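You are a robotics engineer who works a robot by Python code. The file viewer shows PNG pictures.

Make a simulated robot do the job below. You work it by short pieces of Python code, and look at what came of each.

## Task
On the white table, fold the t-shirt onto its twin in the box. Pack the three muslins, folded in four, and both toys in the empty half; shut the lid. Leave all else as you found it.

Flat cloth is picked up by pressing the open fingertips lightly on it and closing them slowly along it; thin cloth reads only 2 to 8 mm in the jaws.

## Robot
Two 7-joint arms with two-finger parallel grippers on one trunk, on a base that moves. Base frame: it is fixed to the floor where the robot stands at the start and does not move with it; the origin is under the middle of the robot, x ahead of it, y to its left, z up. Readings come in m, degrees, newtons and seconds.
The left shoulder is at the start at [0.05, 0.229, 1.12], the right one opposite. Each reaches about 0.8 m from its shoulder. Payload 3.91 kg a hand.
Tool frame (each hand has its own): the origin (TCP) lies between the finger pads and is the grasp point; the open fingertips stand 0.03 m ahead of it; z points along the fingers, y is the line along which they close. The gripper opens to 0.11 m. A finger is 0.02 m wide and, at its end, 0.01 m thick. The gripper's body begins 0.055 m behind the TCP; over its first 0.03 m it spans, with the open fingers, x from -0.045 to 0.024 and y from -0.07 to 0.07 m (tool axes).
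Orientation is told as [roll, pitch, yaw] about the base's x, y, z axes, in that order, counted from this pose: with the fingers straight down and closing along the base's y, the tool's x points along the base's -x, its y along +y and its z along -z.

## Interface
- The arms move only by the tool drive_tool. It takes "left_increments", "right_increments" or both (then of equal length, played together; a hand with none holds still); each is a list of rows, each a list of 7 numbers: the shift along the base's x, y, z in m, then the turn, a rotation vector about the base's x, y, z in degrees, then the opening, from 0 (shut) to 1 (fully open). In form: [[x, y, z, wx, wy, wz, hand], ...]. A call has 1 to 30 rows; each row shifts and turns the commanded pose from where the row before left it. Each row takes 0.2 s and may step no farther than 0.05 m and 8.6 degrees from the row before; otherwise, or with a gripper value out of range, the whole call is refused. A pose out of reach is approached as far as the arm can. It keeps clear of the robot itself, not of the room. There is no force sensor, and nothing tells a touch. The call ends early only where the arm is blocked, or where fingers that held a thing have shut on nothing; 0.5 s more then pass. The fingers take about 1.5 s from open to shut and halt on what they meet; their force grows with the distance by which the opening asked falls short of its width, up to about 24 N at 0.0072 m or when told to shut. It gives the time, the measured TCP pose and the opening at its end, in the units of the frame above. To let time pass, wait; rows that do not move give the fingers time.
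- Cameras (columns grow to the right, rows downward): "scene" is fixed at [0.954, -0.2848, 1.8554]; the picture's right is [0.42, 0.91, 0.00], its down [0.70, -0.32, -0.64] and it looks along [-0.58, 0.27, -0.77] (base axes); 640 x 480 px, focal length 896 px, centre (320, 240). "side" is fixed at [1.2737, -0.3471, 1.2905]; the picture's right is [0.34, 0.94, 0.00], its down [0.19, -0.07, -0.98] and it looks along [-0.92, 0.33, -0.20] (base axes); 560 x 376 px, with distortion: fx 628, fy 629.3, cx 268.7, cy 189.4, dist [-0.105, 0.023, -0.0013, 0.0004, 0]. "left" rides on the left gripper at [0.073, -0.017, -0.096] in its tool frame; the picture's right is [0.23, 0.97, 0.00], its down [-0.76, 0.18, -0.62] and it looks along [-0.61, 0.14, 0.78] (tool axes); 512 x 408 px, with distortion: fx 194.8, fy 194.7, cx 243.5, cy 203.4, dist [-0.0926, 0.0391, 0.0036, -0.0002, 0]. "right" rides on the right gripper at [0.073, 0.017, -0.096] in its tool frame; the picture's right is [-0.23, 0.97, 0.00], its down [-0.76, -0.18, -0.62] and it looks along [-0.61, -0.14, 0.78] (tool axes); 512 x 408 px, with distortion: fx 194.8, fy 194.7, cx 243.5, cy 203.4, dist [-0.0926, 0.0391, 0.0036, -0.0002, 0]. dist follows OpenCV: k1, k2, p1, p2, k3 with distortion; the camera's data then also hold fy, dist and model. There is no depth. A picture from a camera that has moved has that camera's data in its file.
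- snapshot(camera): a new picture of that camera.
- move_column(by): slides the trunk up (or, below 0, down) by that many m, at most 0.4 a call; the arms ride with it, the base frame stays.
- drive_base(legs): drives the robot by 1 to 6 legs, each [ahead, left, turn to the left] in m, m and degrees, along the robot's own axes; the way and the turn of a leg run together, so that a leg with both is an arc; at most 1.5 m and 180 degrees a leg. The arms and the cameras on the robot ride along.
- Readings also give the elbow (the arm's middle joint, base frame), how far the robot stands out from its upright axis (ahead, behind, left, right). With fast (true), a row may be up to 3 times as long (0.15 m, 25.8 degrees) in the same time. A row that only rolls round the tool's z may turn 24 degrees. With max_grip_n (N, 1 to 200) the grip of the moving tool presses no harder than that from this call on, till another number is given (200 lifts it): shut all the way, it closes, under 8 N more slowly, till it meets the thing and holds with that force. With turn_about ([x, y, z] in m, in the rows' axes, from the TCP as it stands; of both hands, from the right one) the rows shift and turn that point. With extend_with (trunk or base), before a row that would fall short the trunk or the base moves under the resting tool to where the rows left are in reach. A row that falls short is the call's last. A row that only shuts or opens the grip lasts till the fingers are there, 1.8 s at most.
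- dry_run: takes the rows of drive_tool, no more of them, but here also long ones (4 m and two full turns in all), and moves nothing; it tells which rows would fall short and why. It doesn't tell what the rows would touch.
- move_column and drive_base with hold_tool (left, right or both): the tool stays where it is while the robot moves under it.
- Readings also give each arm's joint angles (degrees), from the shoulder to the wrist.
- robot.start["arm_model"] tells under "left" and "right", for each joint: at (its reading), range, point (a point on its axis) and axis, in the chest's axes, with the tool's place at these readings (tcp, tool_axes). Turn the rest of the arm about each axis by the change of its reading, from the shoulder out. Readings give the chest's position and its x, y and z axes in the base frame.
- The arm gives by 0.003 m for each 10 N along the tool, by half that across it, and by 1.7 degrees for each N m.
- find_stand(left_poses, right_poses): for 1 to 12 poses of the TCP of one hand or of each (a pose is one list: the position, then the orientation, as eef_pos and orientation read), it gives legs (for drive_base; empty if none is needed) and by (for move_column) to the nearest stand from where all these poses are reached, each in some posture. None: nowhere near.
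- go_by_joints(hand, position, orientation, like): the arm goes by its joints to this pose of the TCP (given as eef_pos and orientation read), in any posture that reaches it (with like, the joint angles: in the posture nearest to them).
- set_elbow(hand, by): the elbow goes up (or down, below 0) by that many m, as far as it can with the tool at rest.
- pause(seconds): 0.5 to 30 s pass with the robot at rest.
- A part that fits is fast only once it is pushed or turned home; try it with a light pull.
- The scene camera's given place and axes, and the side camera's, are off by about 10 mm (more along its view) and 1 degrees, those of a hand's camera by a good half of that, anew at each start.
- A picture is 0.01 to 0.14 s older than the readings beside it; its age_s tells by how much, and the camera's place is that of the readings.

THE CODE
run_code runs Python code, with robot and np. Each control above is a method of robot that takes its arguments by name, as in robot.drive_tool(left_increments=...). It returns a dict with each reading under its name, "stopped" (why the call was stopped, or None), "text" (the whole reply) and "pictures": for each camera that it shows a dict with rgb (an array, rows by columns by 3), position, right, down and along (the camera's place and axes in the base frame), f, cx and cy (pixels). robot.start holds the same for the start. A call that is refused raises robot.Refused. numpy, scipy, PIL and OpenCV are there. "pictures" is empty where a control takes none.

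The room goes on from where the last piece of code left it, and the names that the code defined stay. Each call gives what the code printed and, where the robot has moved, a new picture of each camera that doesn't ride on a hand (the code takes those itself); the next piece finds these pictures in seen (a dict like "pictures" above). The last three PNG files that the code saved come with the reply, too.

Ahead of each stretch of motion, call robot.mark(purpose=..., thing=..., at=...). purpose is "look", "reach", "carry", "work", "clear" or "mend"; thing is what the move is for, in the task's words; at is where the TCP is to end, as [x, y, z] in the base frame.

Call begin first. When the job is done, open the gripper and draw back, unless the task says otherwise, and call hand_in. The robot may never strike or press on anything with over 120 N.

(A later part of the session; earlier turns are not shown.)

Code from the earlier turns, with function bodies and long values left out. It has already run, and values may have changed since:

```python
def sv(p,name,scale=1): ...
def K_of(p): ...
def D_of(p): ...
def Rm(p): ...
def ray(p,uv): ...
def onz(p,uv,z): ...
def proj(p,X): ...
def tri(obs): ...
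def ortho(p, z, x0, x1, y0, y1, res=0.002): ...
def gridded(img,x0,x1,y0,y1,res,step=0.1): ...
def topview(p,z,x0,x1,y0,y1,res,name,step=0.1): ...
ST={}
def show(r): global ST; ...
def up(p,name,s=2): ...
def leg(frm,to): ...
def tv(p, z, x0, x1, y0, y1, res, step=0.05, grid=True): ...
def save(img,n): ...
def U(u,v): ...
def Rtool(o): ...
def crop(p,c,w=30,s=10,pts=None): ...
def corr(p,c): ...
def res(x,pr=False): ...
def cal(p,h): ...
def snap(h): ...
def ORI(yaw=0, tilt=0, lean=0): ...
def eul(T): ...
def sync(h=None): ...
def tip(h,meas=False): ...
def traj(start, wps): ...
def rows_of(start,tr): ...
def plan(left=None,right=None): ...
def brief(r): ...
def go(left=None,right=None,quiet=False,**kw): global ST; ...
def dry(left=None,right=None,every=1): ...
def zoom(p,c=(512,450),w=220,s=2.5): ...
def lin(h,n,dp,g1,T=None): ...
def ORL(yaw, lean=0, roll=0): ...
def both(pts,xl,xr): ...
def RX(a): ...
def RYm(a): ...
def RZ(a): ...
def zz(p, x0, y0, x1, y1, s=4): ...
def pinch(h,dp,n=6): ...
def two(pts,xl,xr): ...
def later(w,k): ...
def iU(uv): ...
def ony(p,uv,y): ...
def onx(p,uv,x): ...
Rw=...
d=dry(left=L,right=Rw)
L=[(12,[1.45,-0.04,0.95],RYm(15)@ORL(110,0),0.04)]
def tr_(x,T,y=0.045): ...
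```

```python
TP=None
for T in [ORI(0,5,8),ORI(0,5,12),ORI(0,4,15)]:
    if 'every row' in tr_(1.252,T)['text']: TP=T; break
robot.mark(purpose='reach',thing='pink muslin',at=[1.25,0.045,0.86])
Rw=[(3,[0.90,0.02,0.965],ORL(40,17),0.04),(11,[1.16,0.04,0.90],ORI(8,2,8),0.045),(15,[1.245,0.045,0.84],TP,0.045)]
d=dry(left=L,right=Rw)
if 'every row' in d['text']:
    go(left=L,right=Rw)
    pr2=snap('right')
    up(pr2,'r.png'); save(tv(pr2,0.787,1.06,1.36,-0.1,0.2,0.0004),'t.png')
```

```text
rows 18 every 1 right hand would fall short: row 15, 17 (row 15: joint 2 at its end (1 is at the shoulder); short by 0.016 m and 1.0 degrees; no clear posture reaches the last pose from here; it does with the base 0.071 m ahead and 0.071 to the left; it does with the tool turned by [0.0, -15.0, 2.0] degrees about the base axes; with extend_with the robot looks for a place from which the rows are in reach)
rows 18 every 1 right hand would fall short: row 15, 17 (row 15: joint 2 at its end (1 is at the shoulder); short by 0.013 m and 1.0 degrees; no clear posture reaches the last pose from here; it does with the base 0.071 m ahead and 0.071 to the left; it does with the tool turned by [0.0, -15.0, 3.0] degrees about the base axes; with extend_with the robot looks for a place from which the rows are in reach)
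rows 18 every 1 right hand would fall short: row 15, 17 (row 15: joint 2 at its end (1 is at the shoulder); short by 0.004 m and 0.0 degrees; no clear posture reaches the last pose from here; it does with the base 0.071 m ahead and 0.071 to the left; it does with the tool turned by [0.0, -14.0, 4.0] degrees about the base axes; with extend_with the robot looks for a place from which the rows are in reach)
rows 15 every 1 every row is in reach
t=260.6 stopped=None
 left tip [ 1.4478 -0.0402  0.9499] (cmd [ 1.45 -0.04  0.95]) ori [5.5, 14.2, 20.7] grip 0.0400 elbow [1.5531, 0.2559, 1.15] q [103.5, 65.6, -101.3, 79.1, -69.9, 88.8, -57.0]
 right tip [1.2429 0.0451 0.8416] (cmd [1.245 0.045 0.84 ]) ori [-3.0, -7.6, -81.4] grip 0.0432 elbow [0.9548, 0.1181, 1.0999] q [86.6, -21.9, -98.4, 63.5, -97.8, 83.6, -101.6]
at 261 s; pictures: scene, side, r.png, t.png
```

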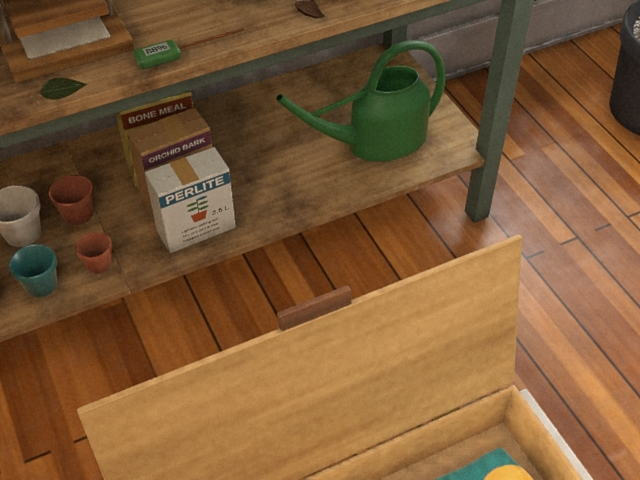

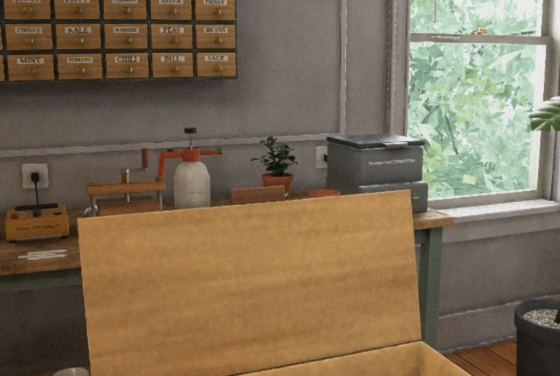

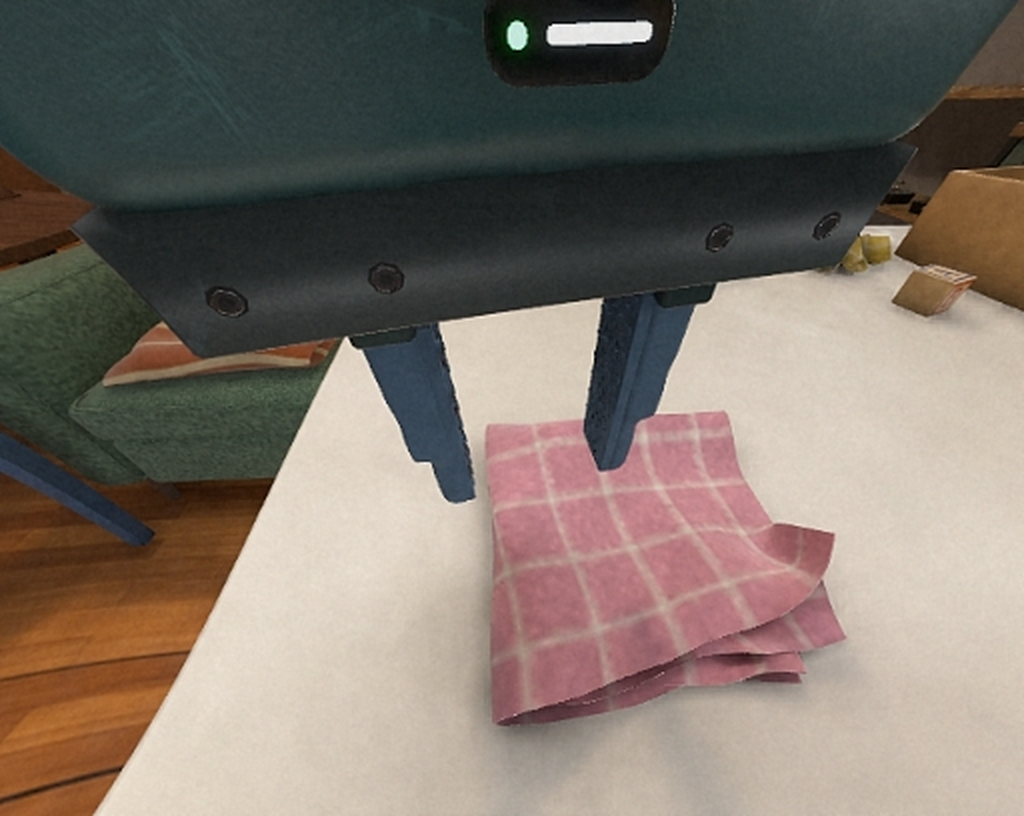

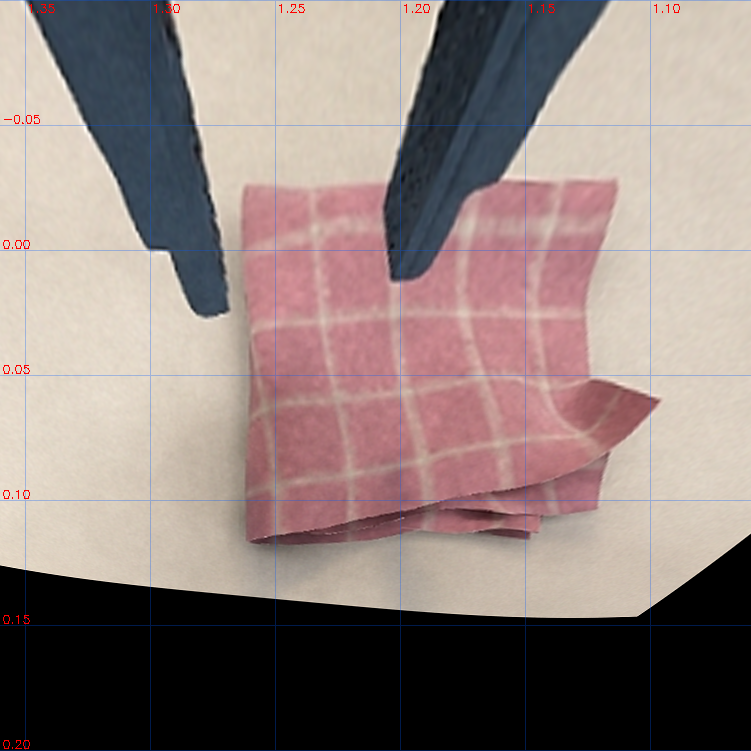

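```python
robot.mark(purpose='reach',thing='pink muslin',at=[1.235,0.052,0.815])
TP=None
for T in [ORI(0,4,12),ORI(0,3,12),ORI(0,2,12),ORI(0,1,10),ORI(0,0,10)]:
    Rw=[(3,[1.249,0.047,0.802],T,0.037),(6,[1.249,0.047,0.785],T,0.037)]
    if 'every row' in dry(right=Rw)['text']: TP=T; break
if TP is not None:
    go(right=Rw)
    pr2=snap('right')
    save(zz(pr2,380,300,900,800,2),'a.png')
```

```text
rows 6 every 1 right hand would fall short: row 3 (row 3: joint 2 at its end (1 is at the shoulder); short by 0.005 m and 1.0 degrees; the last pose is in reach with the trunk moved by -0.05 m; with extend_with the robot looks for a place from which the rows are in reach)
rows 6 every 1 every row is in reach
t=262.3 stopped=None
 left tip [ 1.4478 -0.0402  0.95  ] (cmd [ 1.45 -0.04  0.95]) ori [5.5, 14.2, 20.7] grip 0.0400 elbow [1.553, 0.2561, 1.151] q [103.4, 65.7, -101.4, 79.1, -69.9, 88.6, -57.0]
 right tip [1.2469 0.047  0.7869] (cmd [1.249 0.047 0.785]) ori [-2.9, -11.8, -89.4] grip 0.0368 elbow [0.9621, 0.1331, 1.0401] q [73.5, -23.4, -95.8, 60.9, -115.8, 85.6, -93.2]
at 262 s; pictures: scene, side, a.png
```

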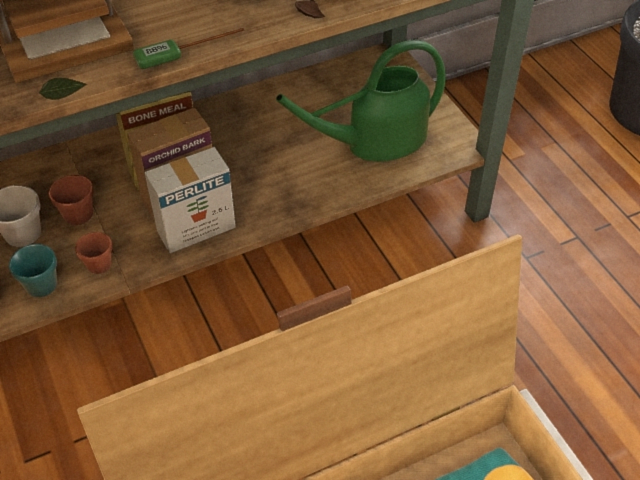

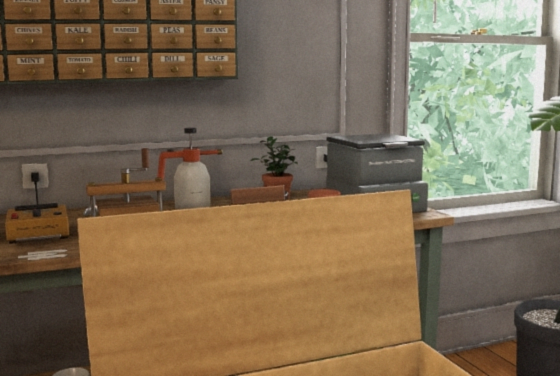

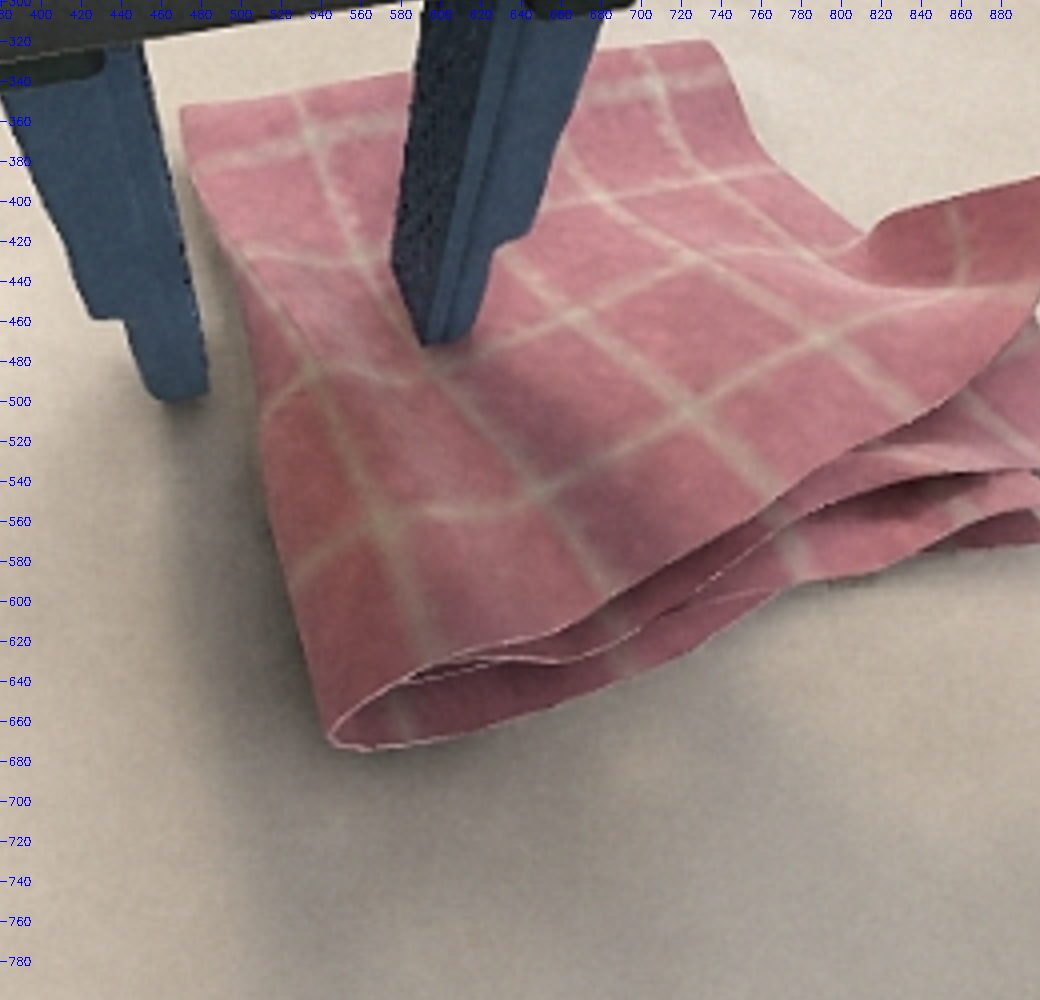

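```python
go(right=pinch('right',[-0.016,0,0.0005],7))
pr2=snap('right')
save(zz(pr2,380,300,900,800,2),'a.png')
```

```text
t=264.3 stopped=None
 left tip [ 1.4478 -0.0402  0.9499] (cmd [ 1.45 -0.04  0.95]) ori [5.5, 14.2, 20.7] grip 0.0400 elbow [1.553, 0.2561, 1.151] q [103.4, 65.7, -101.4, 79.1, -69.9, 88.6, -57.0]
 right tip [1.231  0.0467 0.7882] (cmd [1.233  0.047  0.7858]) ori [-3.0, -12.2, -89.3] grip 0.0064 elbow [0.945, 0.1238, 1.0409] q [74.1, -19.9, -96.0, 66.3, -115.8, 86.2, -91.4]
at 264 s; pictures: scene, side, a.png
```

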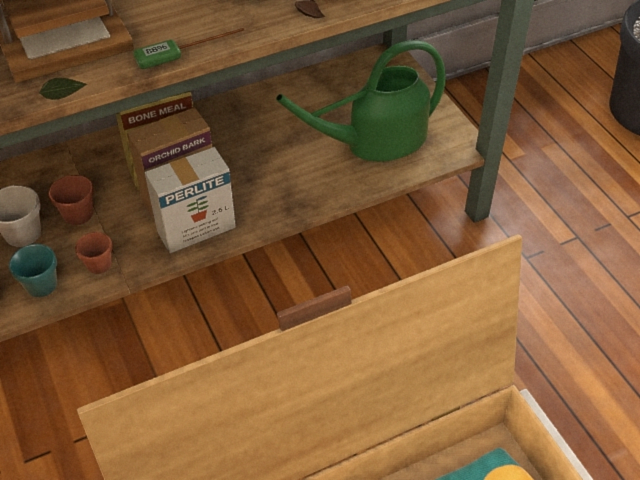

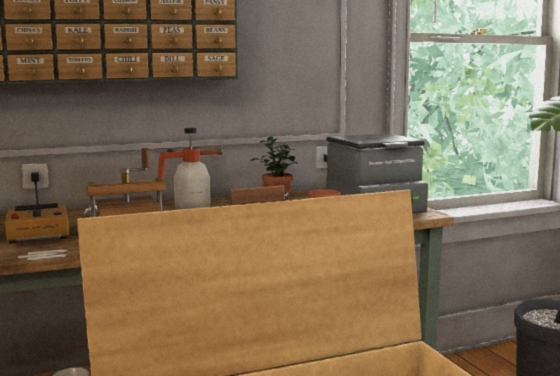

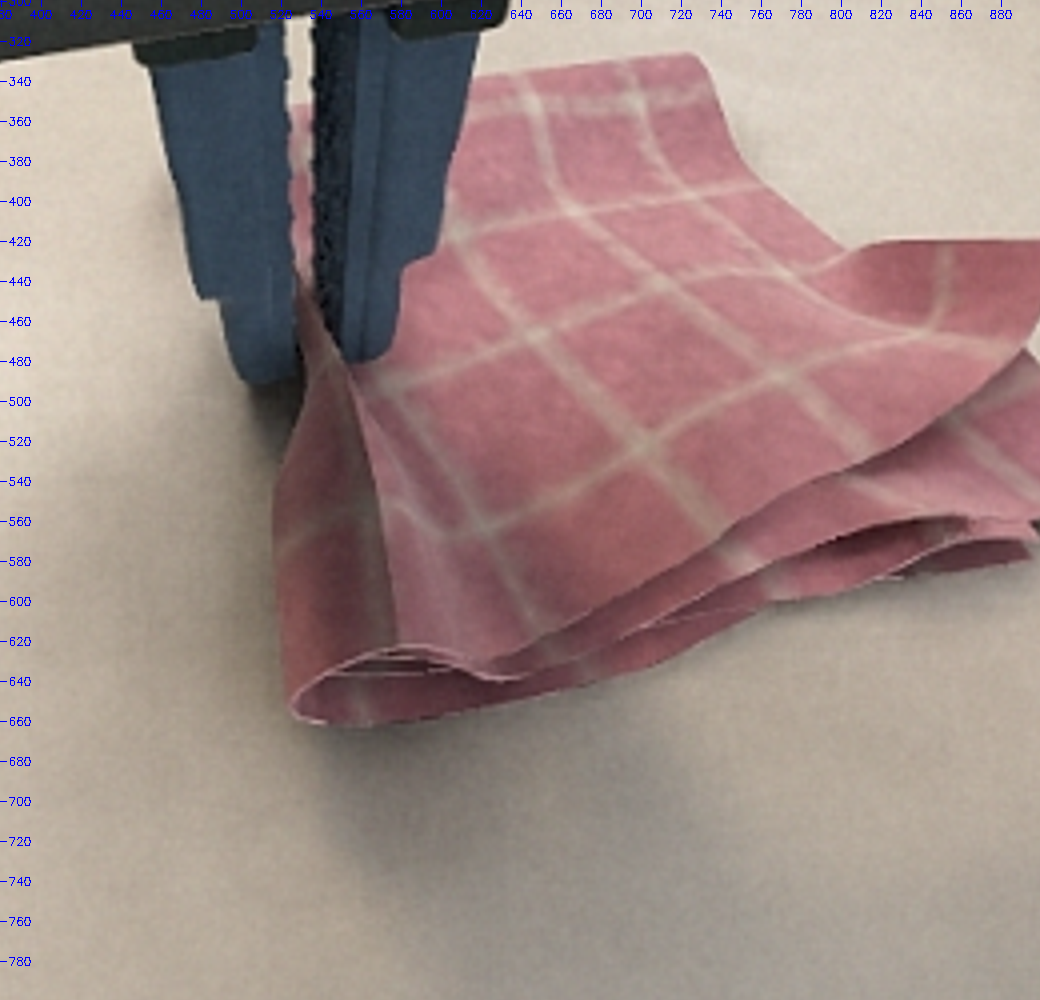

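```python
robot.mark(purpose='carry',thing='pink muslin',at=[0.64,-0.15,0.83])
Rw=[(3,[1.215,0.047,0.83],ORI(0,0,12),0),(6,[1.16,0.04,0.90],ORI(-8,0,10),0),(10,[1.06,0.0,0.98],ORL(-30,8),0)]
d=dry(right=Rw)
if 'every row' in d['text']:
    go(right=Rw)
    pr2=snap('right'); pl2=snap('left')
    up(pr2,'r.png'); up(pl2,'l.png')
```

```text
rows 10 every 1 every row is in reach
t=266.8 stopped=None
 left tip [ 1.4479 -0.0403  0.9497] (cmd [ 1.45 -0.04  0.95]) ori [5.5, 14.2, 20.7] grip 0.0400 elbow [1.5531, 0.2559, 1.1529] q [105.1, 65.5, -103.7, 79.1, -69.0, 88.1, -57.2]
 right tip [ 1.0578e+00 -4.0000e-04  9.8230e-01] (cmd [1.06 0.   0.98]) ori [-0.2, -7.8, -120.1] grip 0.0036 elbow [0.782, 0.0919, 1.1632] q [97.9, 10.9, -84.8, 90.9, -89.5, 99.5, -70.0]
at 267 s; pictures: scene, side, r.png, l.png
```

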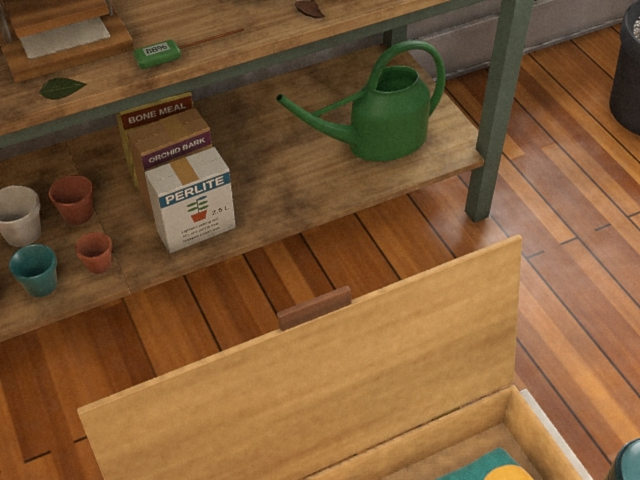

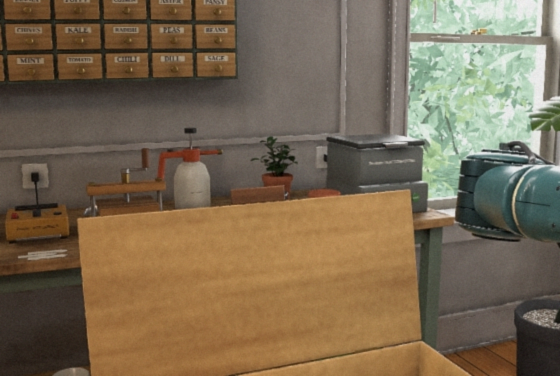

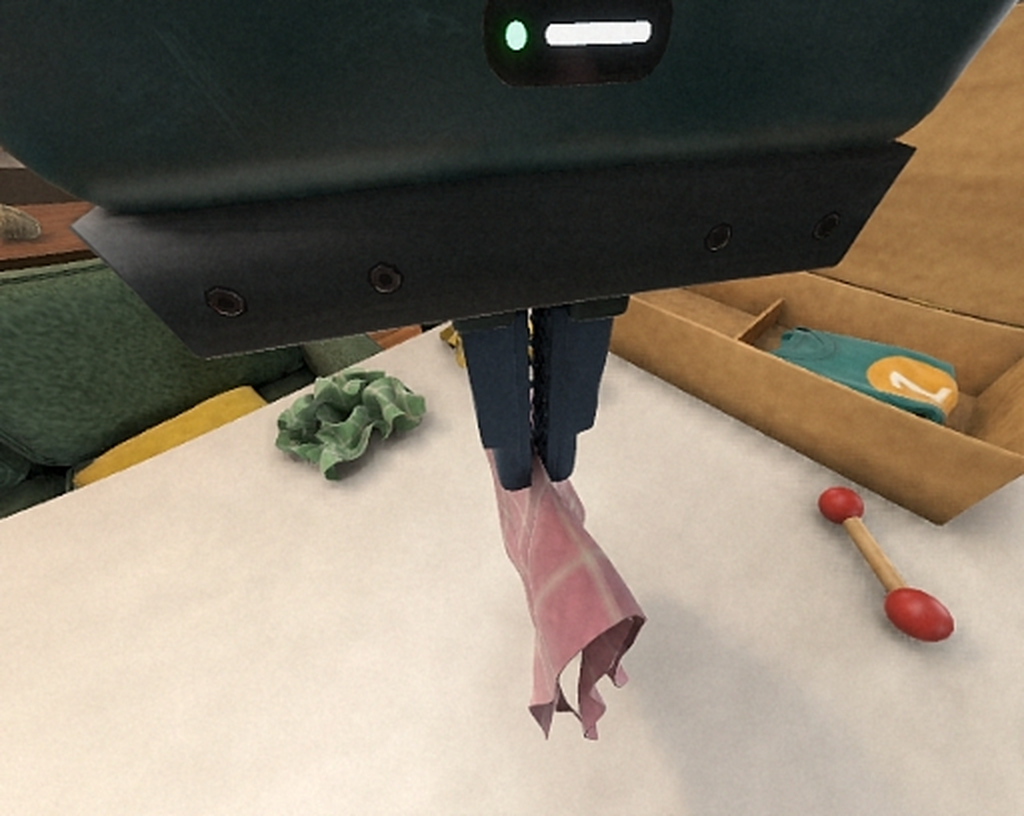

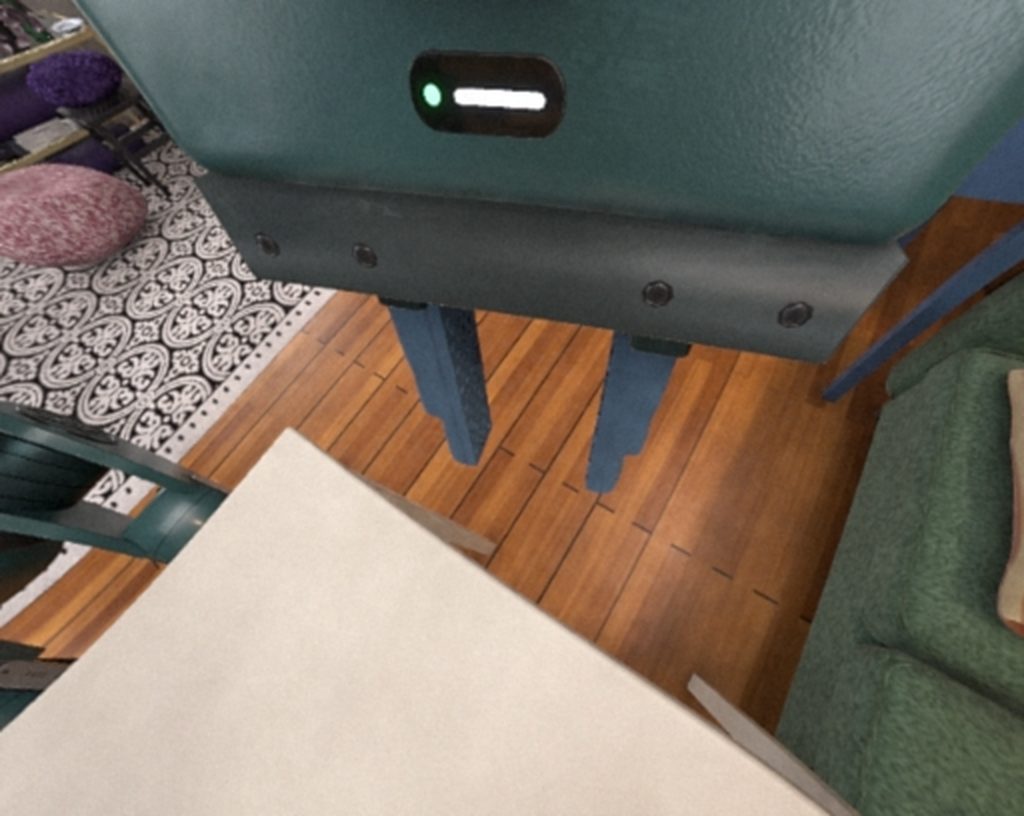

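```python
save(zz(pr2,440,420,700,770,3),'a.png')
def box_path(xc,z0=0.785):
    pass
for uv in [(547,738),(596,738),(621,686),(646,617)]:
    o,d=ray(pr2,U(*uv)); print(uv,[ (o+d*(z-o[2])/d[2]).round(3) for z in (0.84,0.86,0.95)])
TB=lambda a: RX(-a)@ORL(-90,0)
Rw=[(8,[0.85,-0.18,1.03],RX(-22)@ORL(-65,0),0),(14,[0.67,-0.32,1.02],TB(42),0),(17,[0.65,-0.345,0.965],TB(45),0),(21,[0.65,-0.27,0.93],TB(40),0),(26,[0.65,-0.20,0.85],TB(32),0),(29,[0.65,-0.16,0.80],TB(25),0)]
d=dry(right=Rw)
```

```text
(547, 738) [array([1.103, 0.053, 0.84 ]), array([1.104, 0.054, 0.86 ]), array([1.109, 0.059, 0.95 ])]
(596, 738) [array([1.085, 0.07 , 0.84 ]), array([1.088, 0.07 , 0.86 ]), array([1.099, 0.068, 0.95 ])]
(621, 686) [array([1.058, 0.065, 0.84 ]), array([1.063, 0.065, 0.86 ]), array([1.084, 0.065, 0.95 ])]
(646, 617) [array([1.018, 0.053, 0.84 ]), array([1.026, 0.054, 0.86 ]), array([1.061, 0.059, 0.95 ])]
rows 29 every 1 every row is in reach
at 268 s; pictures: scene, side, a.png
```

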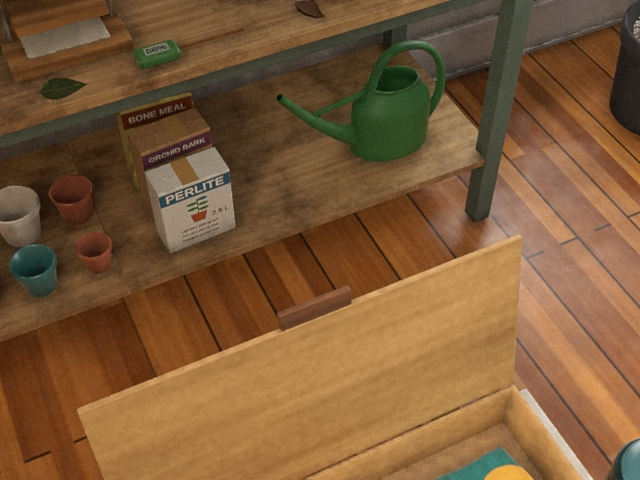

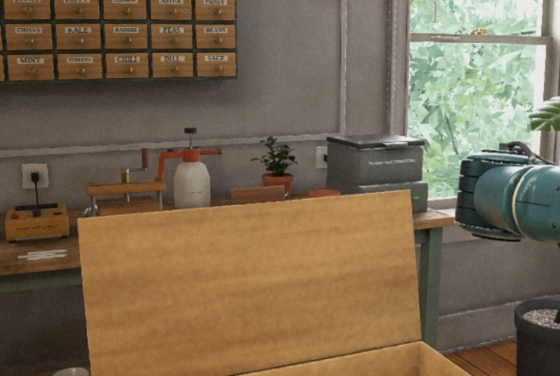

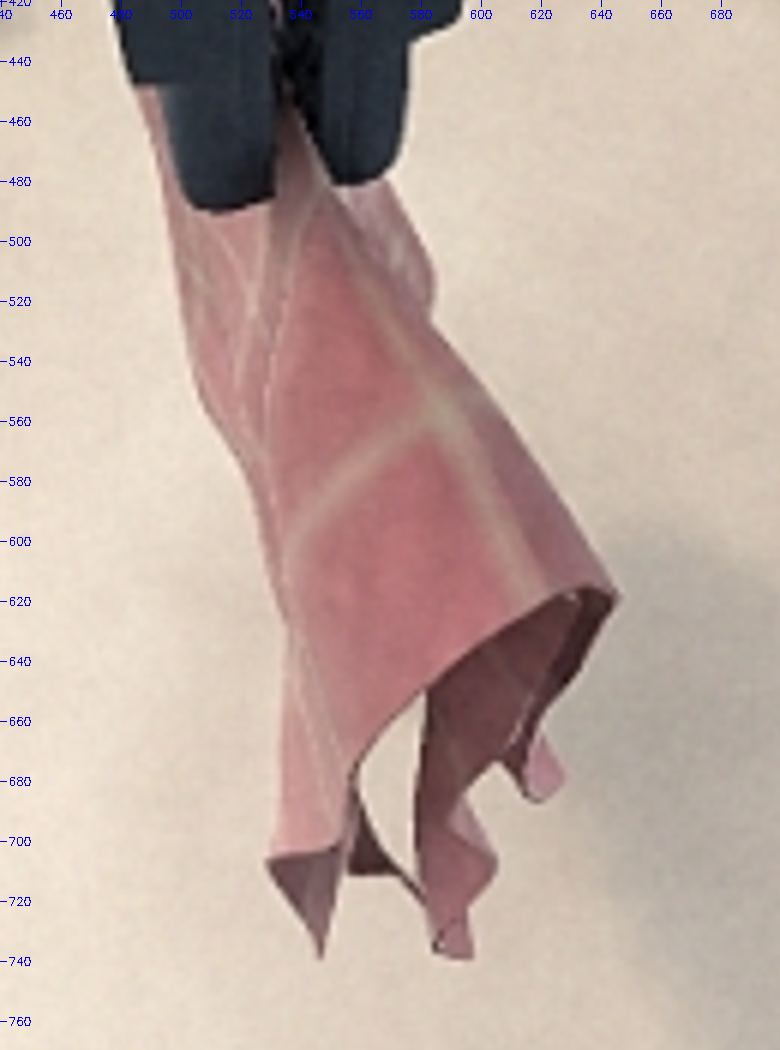

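```python
Rw=[(7,[0.86,-0.16,1.035],RX(-20)@ORL(-62,0),0),(13,[0.68,-0.305,1.035],TB(40),0),(17,[0.635,-0.33,0.99],TB(45),0)]
d=dry(right=Rw)
if 'every row' in d['text']:
    go(right=Rw)
    pr2=snap('right')
    up(pr2,'r.png'); save(tv(pr2,0.862,0.45,0.8,-0.42,0.0,0.0005),'t.png')
```

```text
rows 17 every 1 every row is in reach
t=272.1 stopped=None
 left tip [ 1.4478 -0.0402  0.9499] (cmd [ 1.45 -0.04  0.95]) ori [5.5, 14.2, 20.7] grip 0.0400 elbow [1.5531, 0.2559, 1.1529] q [105.1, 65.5, -103.6, 79.1, -69.1, 88.1, -57.2]
 right tip [ 0.6327 -0.3301  0.9913] (cmd [ 0.635 -0.33   0.99 ]) ori [44.9, 0.0, -179.9] grip 0.0036 elbow [0.6781, 0.1209, 1.1191] q [88.7, 31.1, -72.9, 27.0, -100.7, 51.6, -96.4]
at 272 s; pictures: scene, side, r.png, t.png
```

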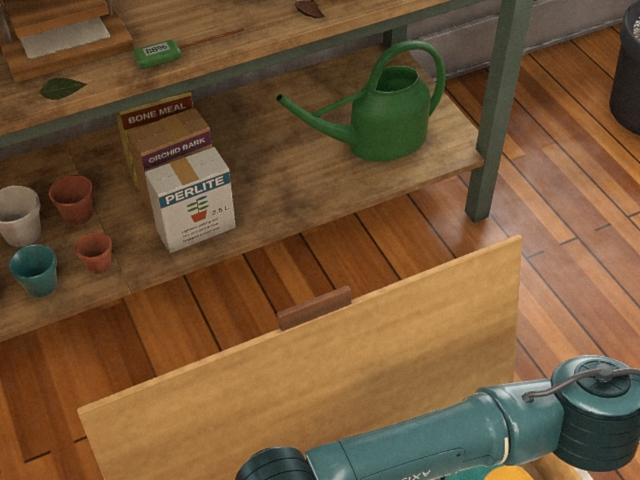

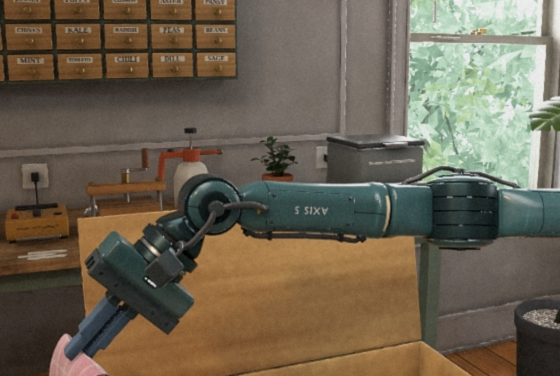

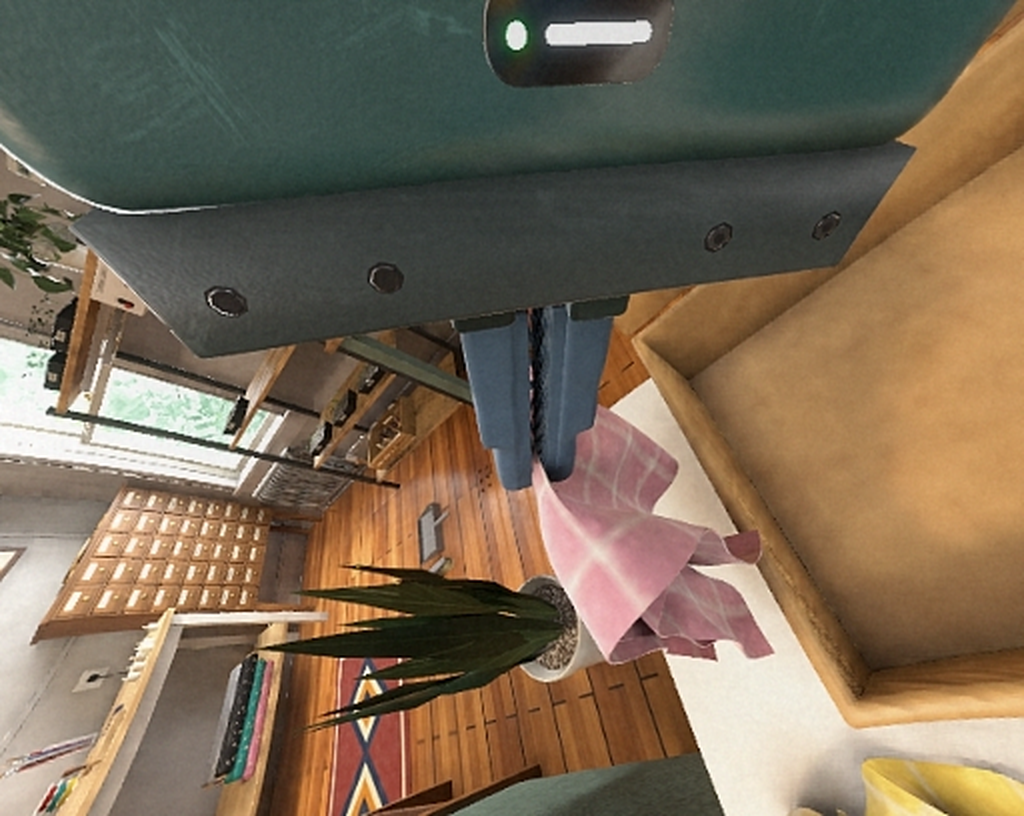

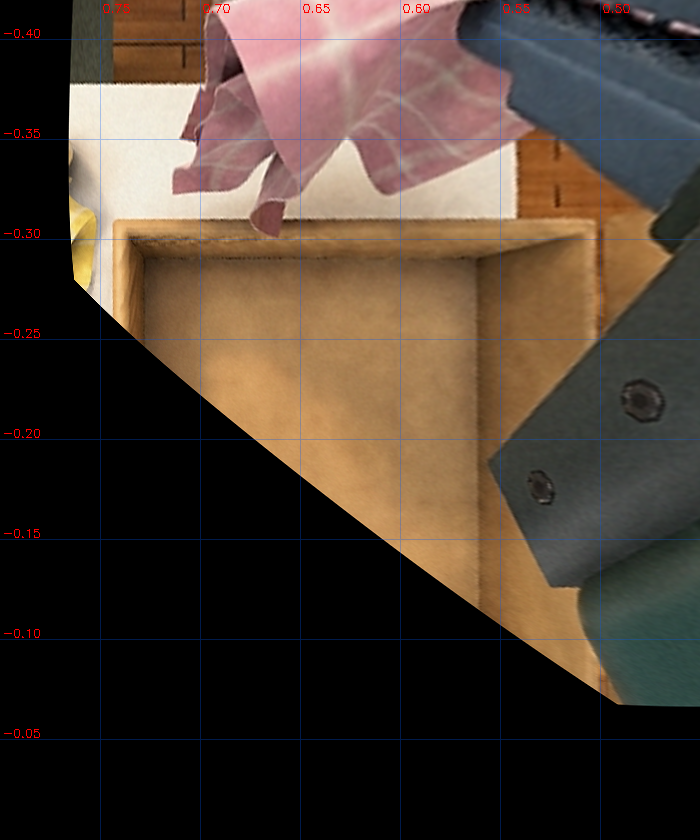

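```python
Rw=[(2,[0.635,-0.35,0.975],TB(51),0),(4,[0.635,-0.352,0.945],TB(53),0),(7,[0.635,-0.30,0.925],TB(46),0),(10,[0.635,-0.25,0.885],TB(38),0)]
d=dry(right=Rw)
if 'every row' in d['text']:
    go(right=Rw)
    pr2=snap('right')
    up(pr2,'r.png')
```

```text
rows 10 every 1 every row is in reach
t=274.7 stopped=None
 left tip [ 1.4479 -0.0402  0.9499] (cmd [ 1.45 -0.04  0.95]) ori [5.5, 14.2, 20.7] grip 0.0400 elbow [1.5531, 0.2559, 1.1529] q [105.1, 65.5, -103.6, 79.1, -69.1, 88.1, -57.2]
 right tip [ 0.6336 -0.2497  0.8859] (cmd [ 0.635 -0.25   0.885]) ori [38.2, 0.0, -179.8] grip 0.0036 elbow [0.599, 0.185, 1.0739] q [76.9, 49.4, -77.9, 60.4, -106.6, 50.2, -76.7]
at 275 s; pictures: scene, side, r.png
```

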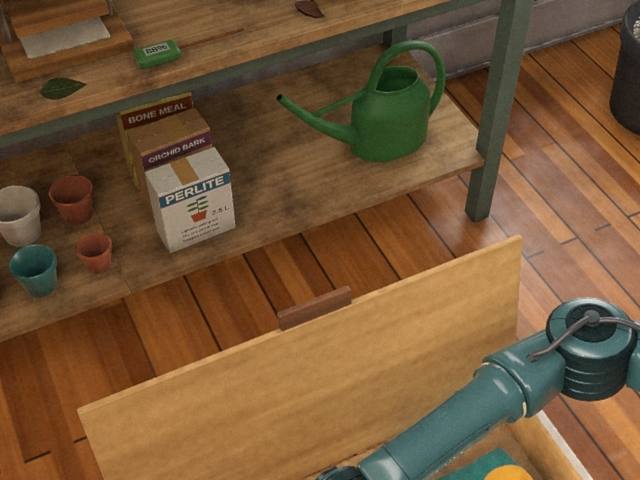

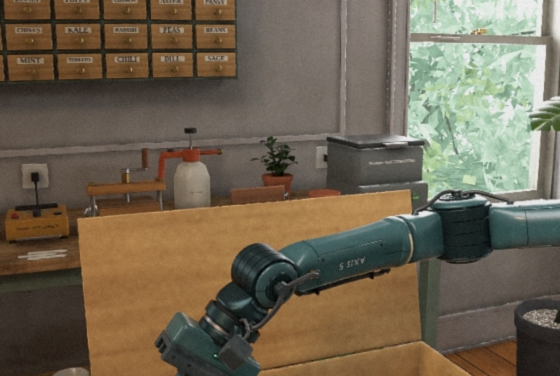

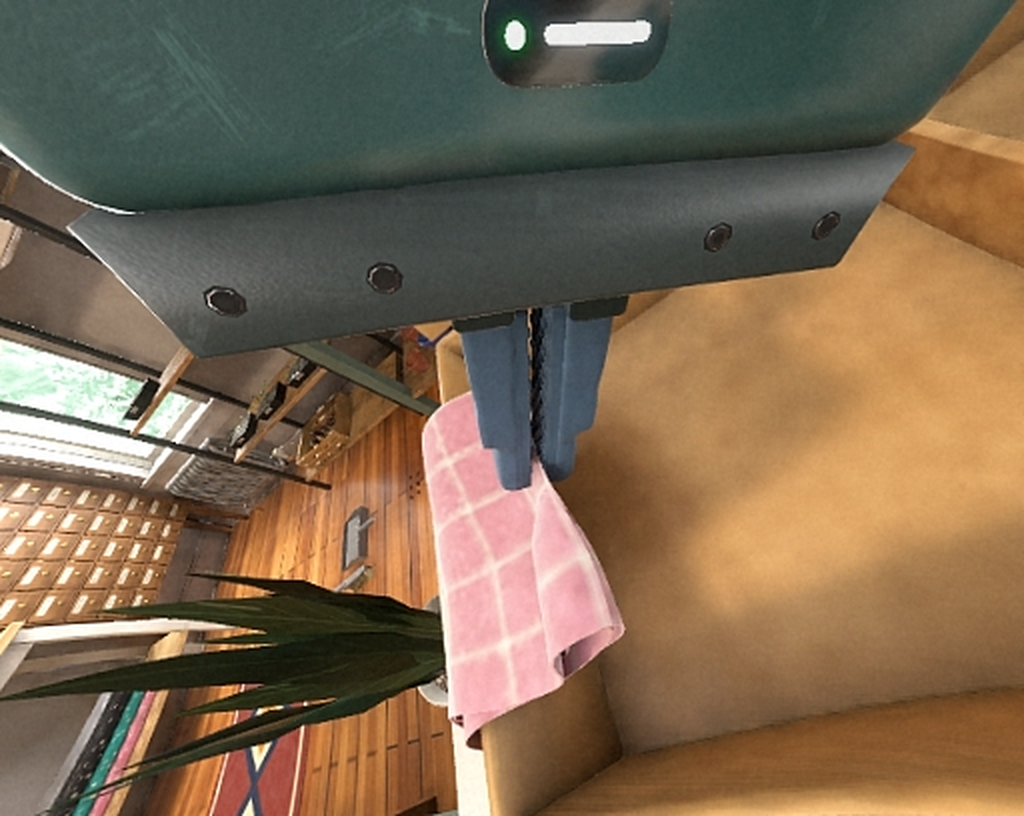

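```python
Rw=[(3,[0.635,-0.205,0.845],TB(31),0),(6,[0.635,-0.165,0.815],TB(26),0),(8,[0.635,-0.148,0.806],TB(25),0)]
d=dry(right=Rw)
if 'every row' in d['text']:
    go(right=Rw)
    pr2=snap('right')
    up(pr2,'r.png'); save(tv(pr2,0.792,0.48,0.78,-0.34,-0.04,0.0004),'t.png')
```

```text
rows 8 every 1 every row is in reach
t=277.3 stopped=None
 left tip [ 1.4479 -0.0403  0.9499] (cmd [ 1.45 -0.04  0.95]) ori [5.5, 14.2, 20.7] grip 0.0400 elbow [1.5531, 0.2559, 1.1529] q [105.1, 65.5, -103.6, 79.1, -69.1, 88.1, -57.2]
 right tip [ 0.6332 -0.1479  0.807 ] (cmd [ 0.635 -0.148  0.806]) ori [24.8, 0.0, 180.0] grip 0.0036 elbow [0.564, 0.232, 1.0631] q [70.1, 59.5, -81.2, 76.9, -106.6, 56.1, -69.1]
at 278 s; pictures: scene, side, r.png, t.png
```

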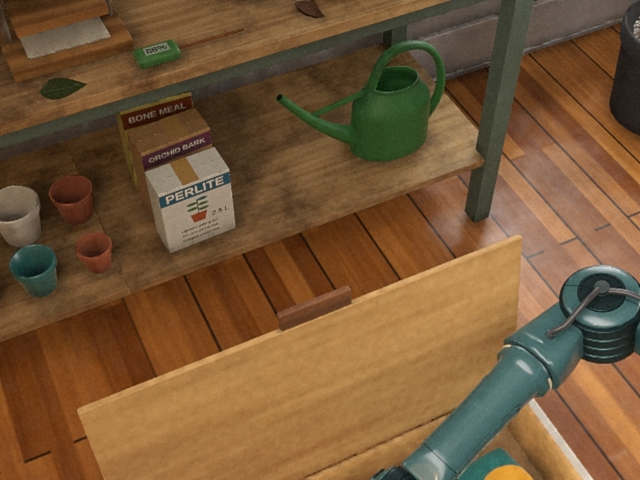

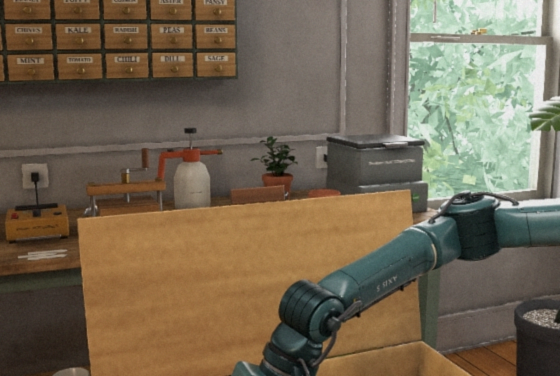

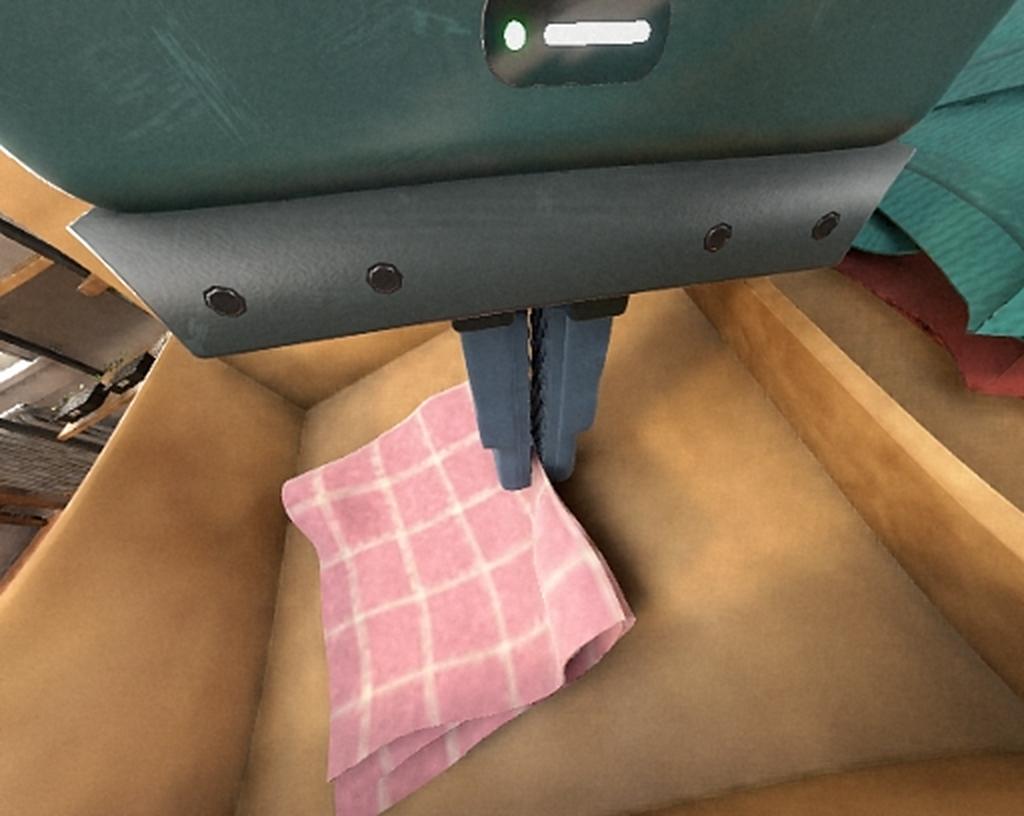

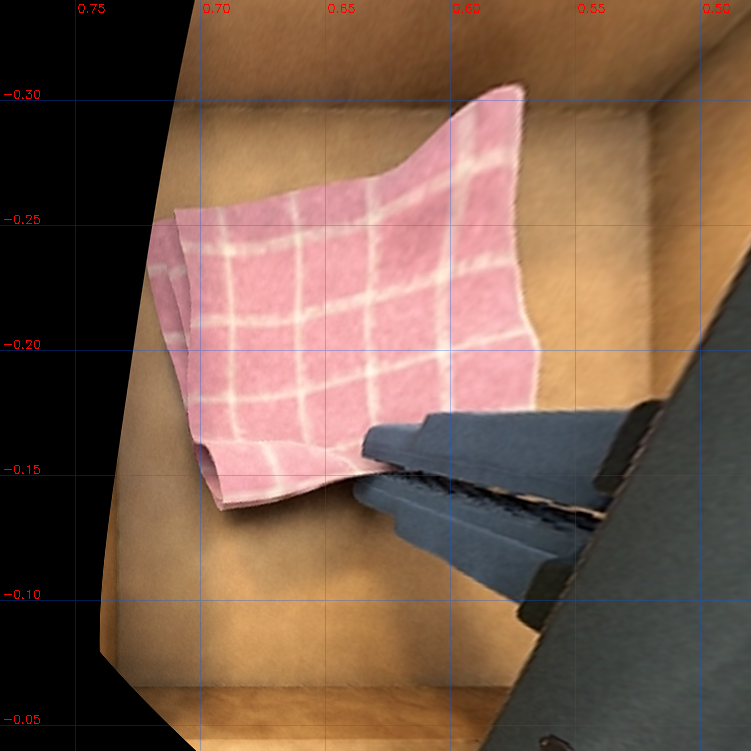

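```python
robot.mark(purpose='clear',thing='pink muslin',at=[0.72,-0.17,0.98])
Rw=[(2,[0.635,-0.147,0.807],None,0.016),(4,[0.635,-0.137,0.822],None,0.024),(7,[0.645,-0.13,0.88],TB(24),0.03),(11,[0.72,-0.19,0.95],RX(-26)@ORL(-80,0),0.035)]
d=dry(right=Rw)
if 'every row' in d['text']:
    go(right=Rw)
    pr2=snap('right')
    up(pr2,'r.png'); save(tv(pr2,0.792,0.48,0.78,-0.34,-0.04,0.0004),'t.png')
```

```text
rows 11 every 1 every row is in reach
t=280.9 stopped=None
 left tip [ 1.4478 -0.0404  0.9502] (cmd [ 1.45 -0.04  0.95]) ori [5.5, 14.2, 20.7] grip 0.0400 elbow [1.5531, 0.2559, 1.1529] q [105.2, 65.4, -103.6, 79.0, -69.0, 88.3, -57.2]
 right tip [ 0.7179 -0.1904  0.952 ] (cmd [ 0.72 -0.19  0.95]) ori [25.7, -4.6, -171.0] grip 0.0352 elbow [0.599, 0.179, 1.112] q [87.2, 49.2, -79.8, 77.1, -106.0, 74.5, -71.6]
at 281 s; pictures: scene, side, r.png, t.png
```

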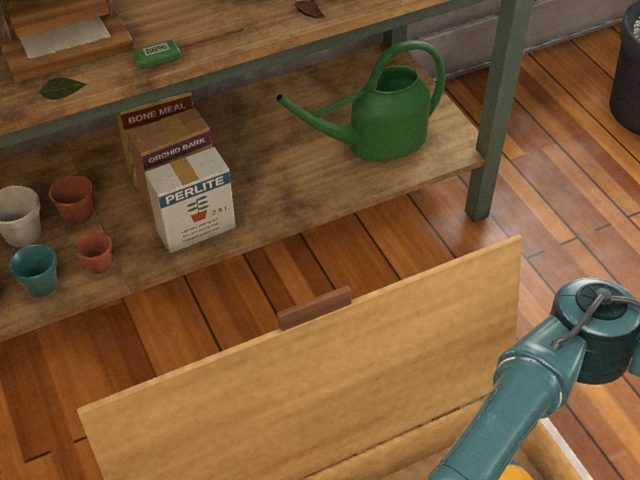

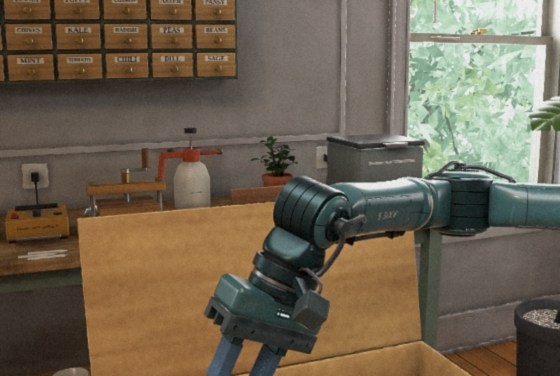

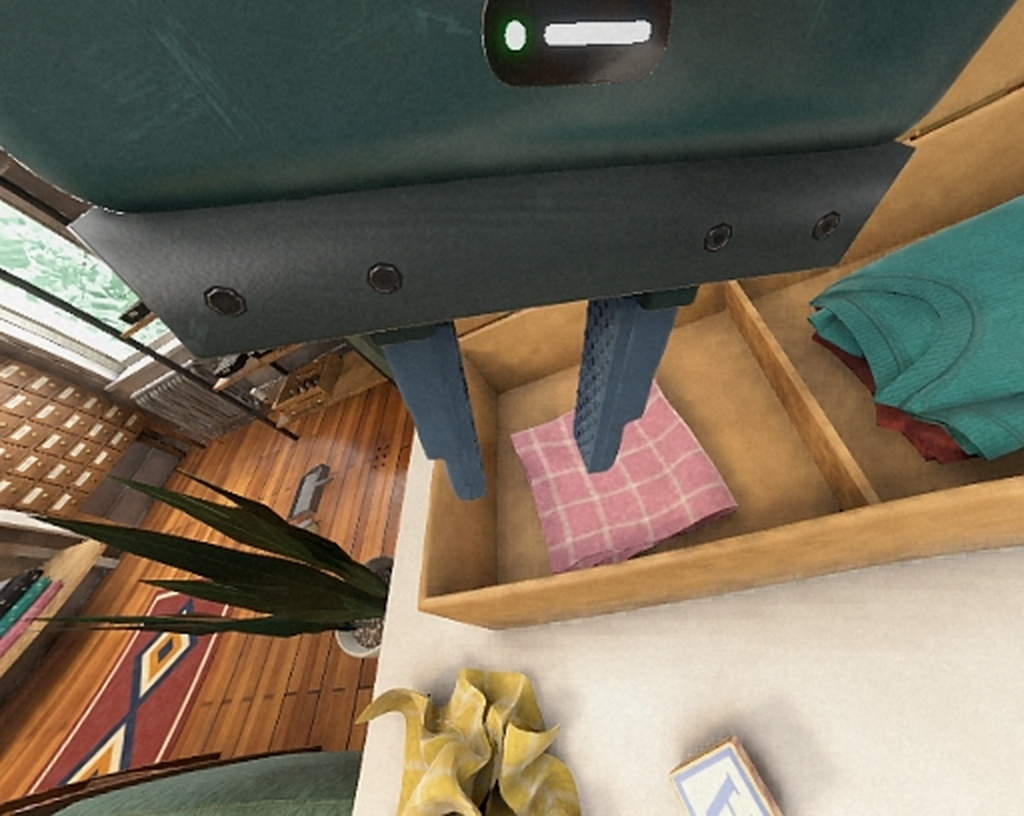

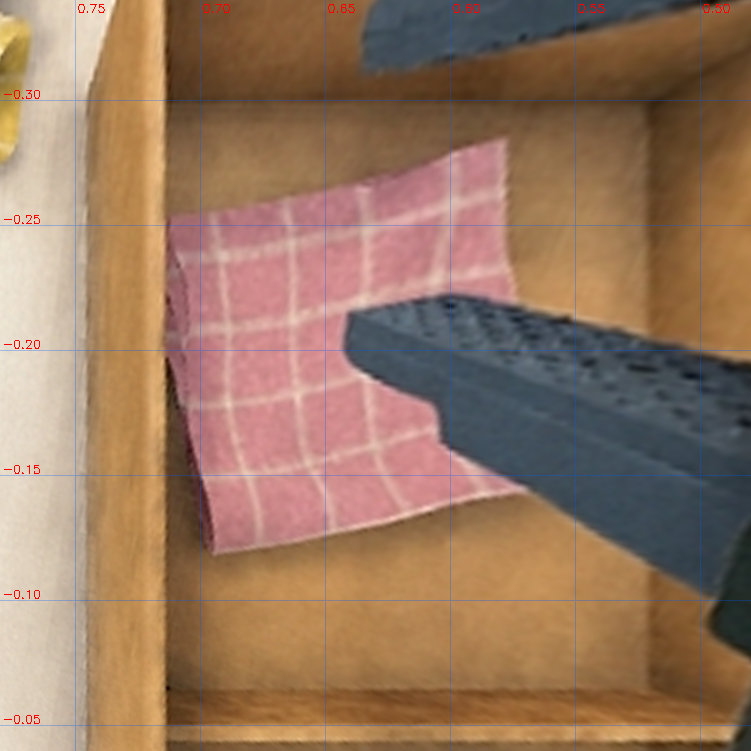

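```python
py1=pr2
save(zz(py1,330,630,620,816,4),'a.png')
for z in (0.80,0.82,0.84): print(onz(py1,U(358,722),z).round(3),onz(py1,U(430,695),z).round(3),onz(py1,U(559,726),z).round(3))
```

```text
[ 0.796 -0.413  0.8  ] [ 0.783 -0.349  0.8  ] [ 0.803 -0.254  0.8  ]
[ 0.796 -0.392  0.82 ] [ 0.784 -0.333  0.82 ] [ 0.803 -0.245  0.82 ]
[ 0.796 -0.371  0.84 ] [ 0.784 -0.317  0.84 ] [ 0.802 -0.237  0.84 ]
at 281 s; pictures: a.png
```

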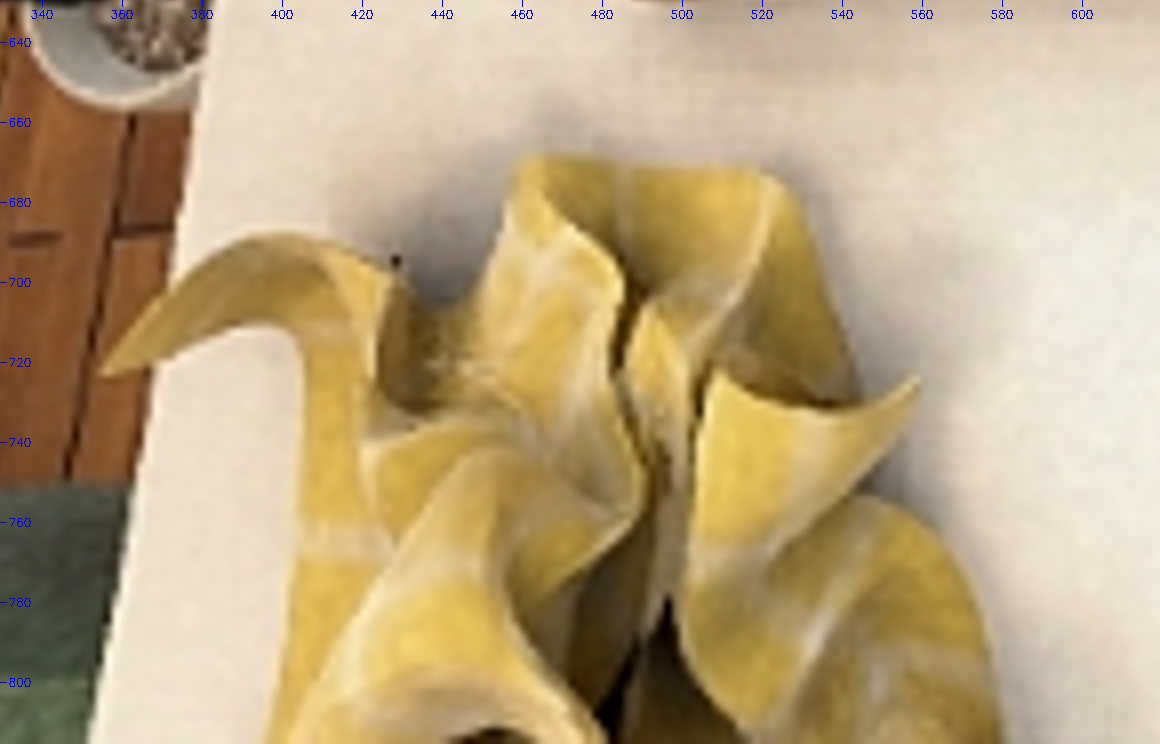

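```python
robot.mark(purpose='reach',thing='yellow muslin',at=[0.82,-0.26,0.92])
Rw=[(8,[0.825,-0.275,0.905],RX(-32)@ORL(-25,0),0.045)]
d=dry(right=Rw)
if 'every row' in d['text']:
    go(right=Rw)
    py2=snap('right')
    up(py2,'r.png'); save(zz(py2,340,380,740,760,2.8),'a.png')
```

```text
rows 8 every 1 every row is in reach
t=283.1 stopped=None
 left tip [ 1.4479 -0.0404  0.9501] (cmd [ 1.45 -0.04  0.95]) ori [5.5, 14.2, 20.7] grip 0.0400 elbow [1.553, 0.2558, 1.1521] q [105.2, 65.4, -103.6, 79.0, -69.0, 88.3, -57.2]
 right tip [ 0.8235 -0.2751  0.907 ] (cmd [ 0.825 -0.275  0.905]) ori [14.8, -28.7, -118.8] grip 0.0452 elbow [0.6951, 0.1131, 1.0989] q [85.7, 27.6, -86.3, 56.6, -111.2, 61.7, -121.5]
at 283 s; pictures: scene, side, r.png, a.png
```

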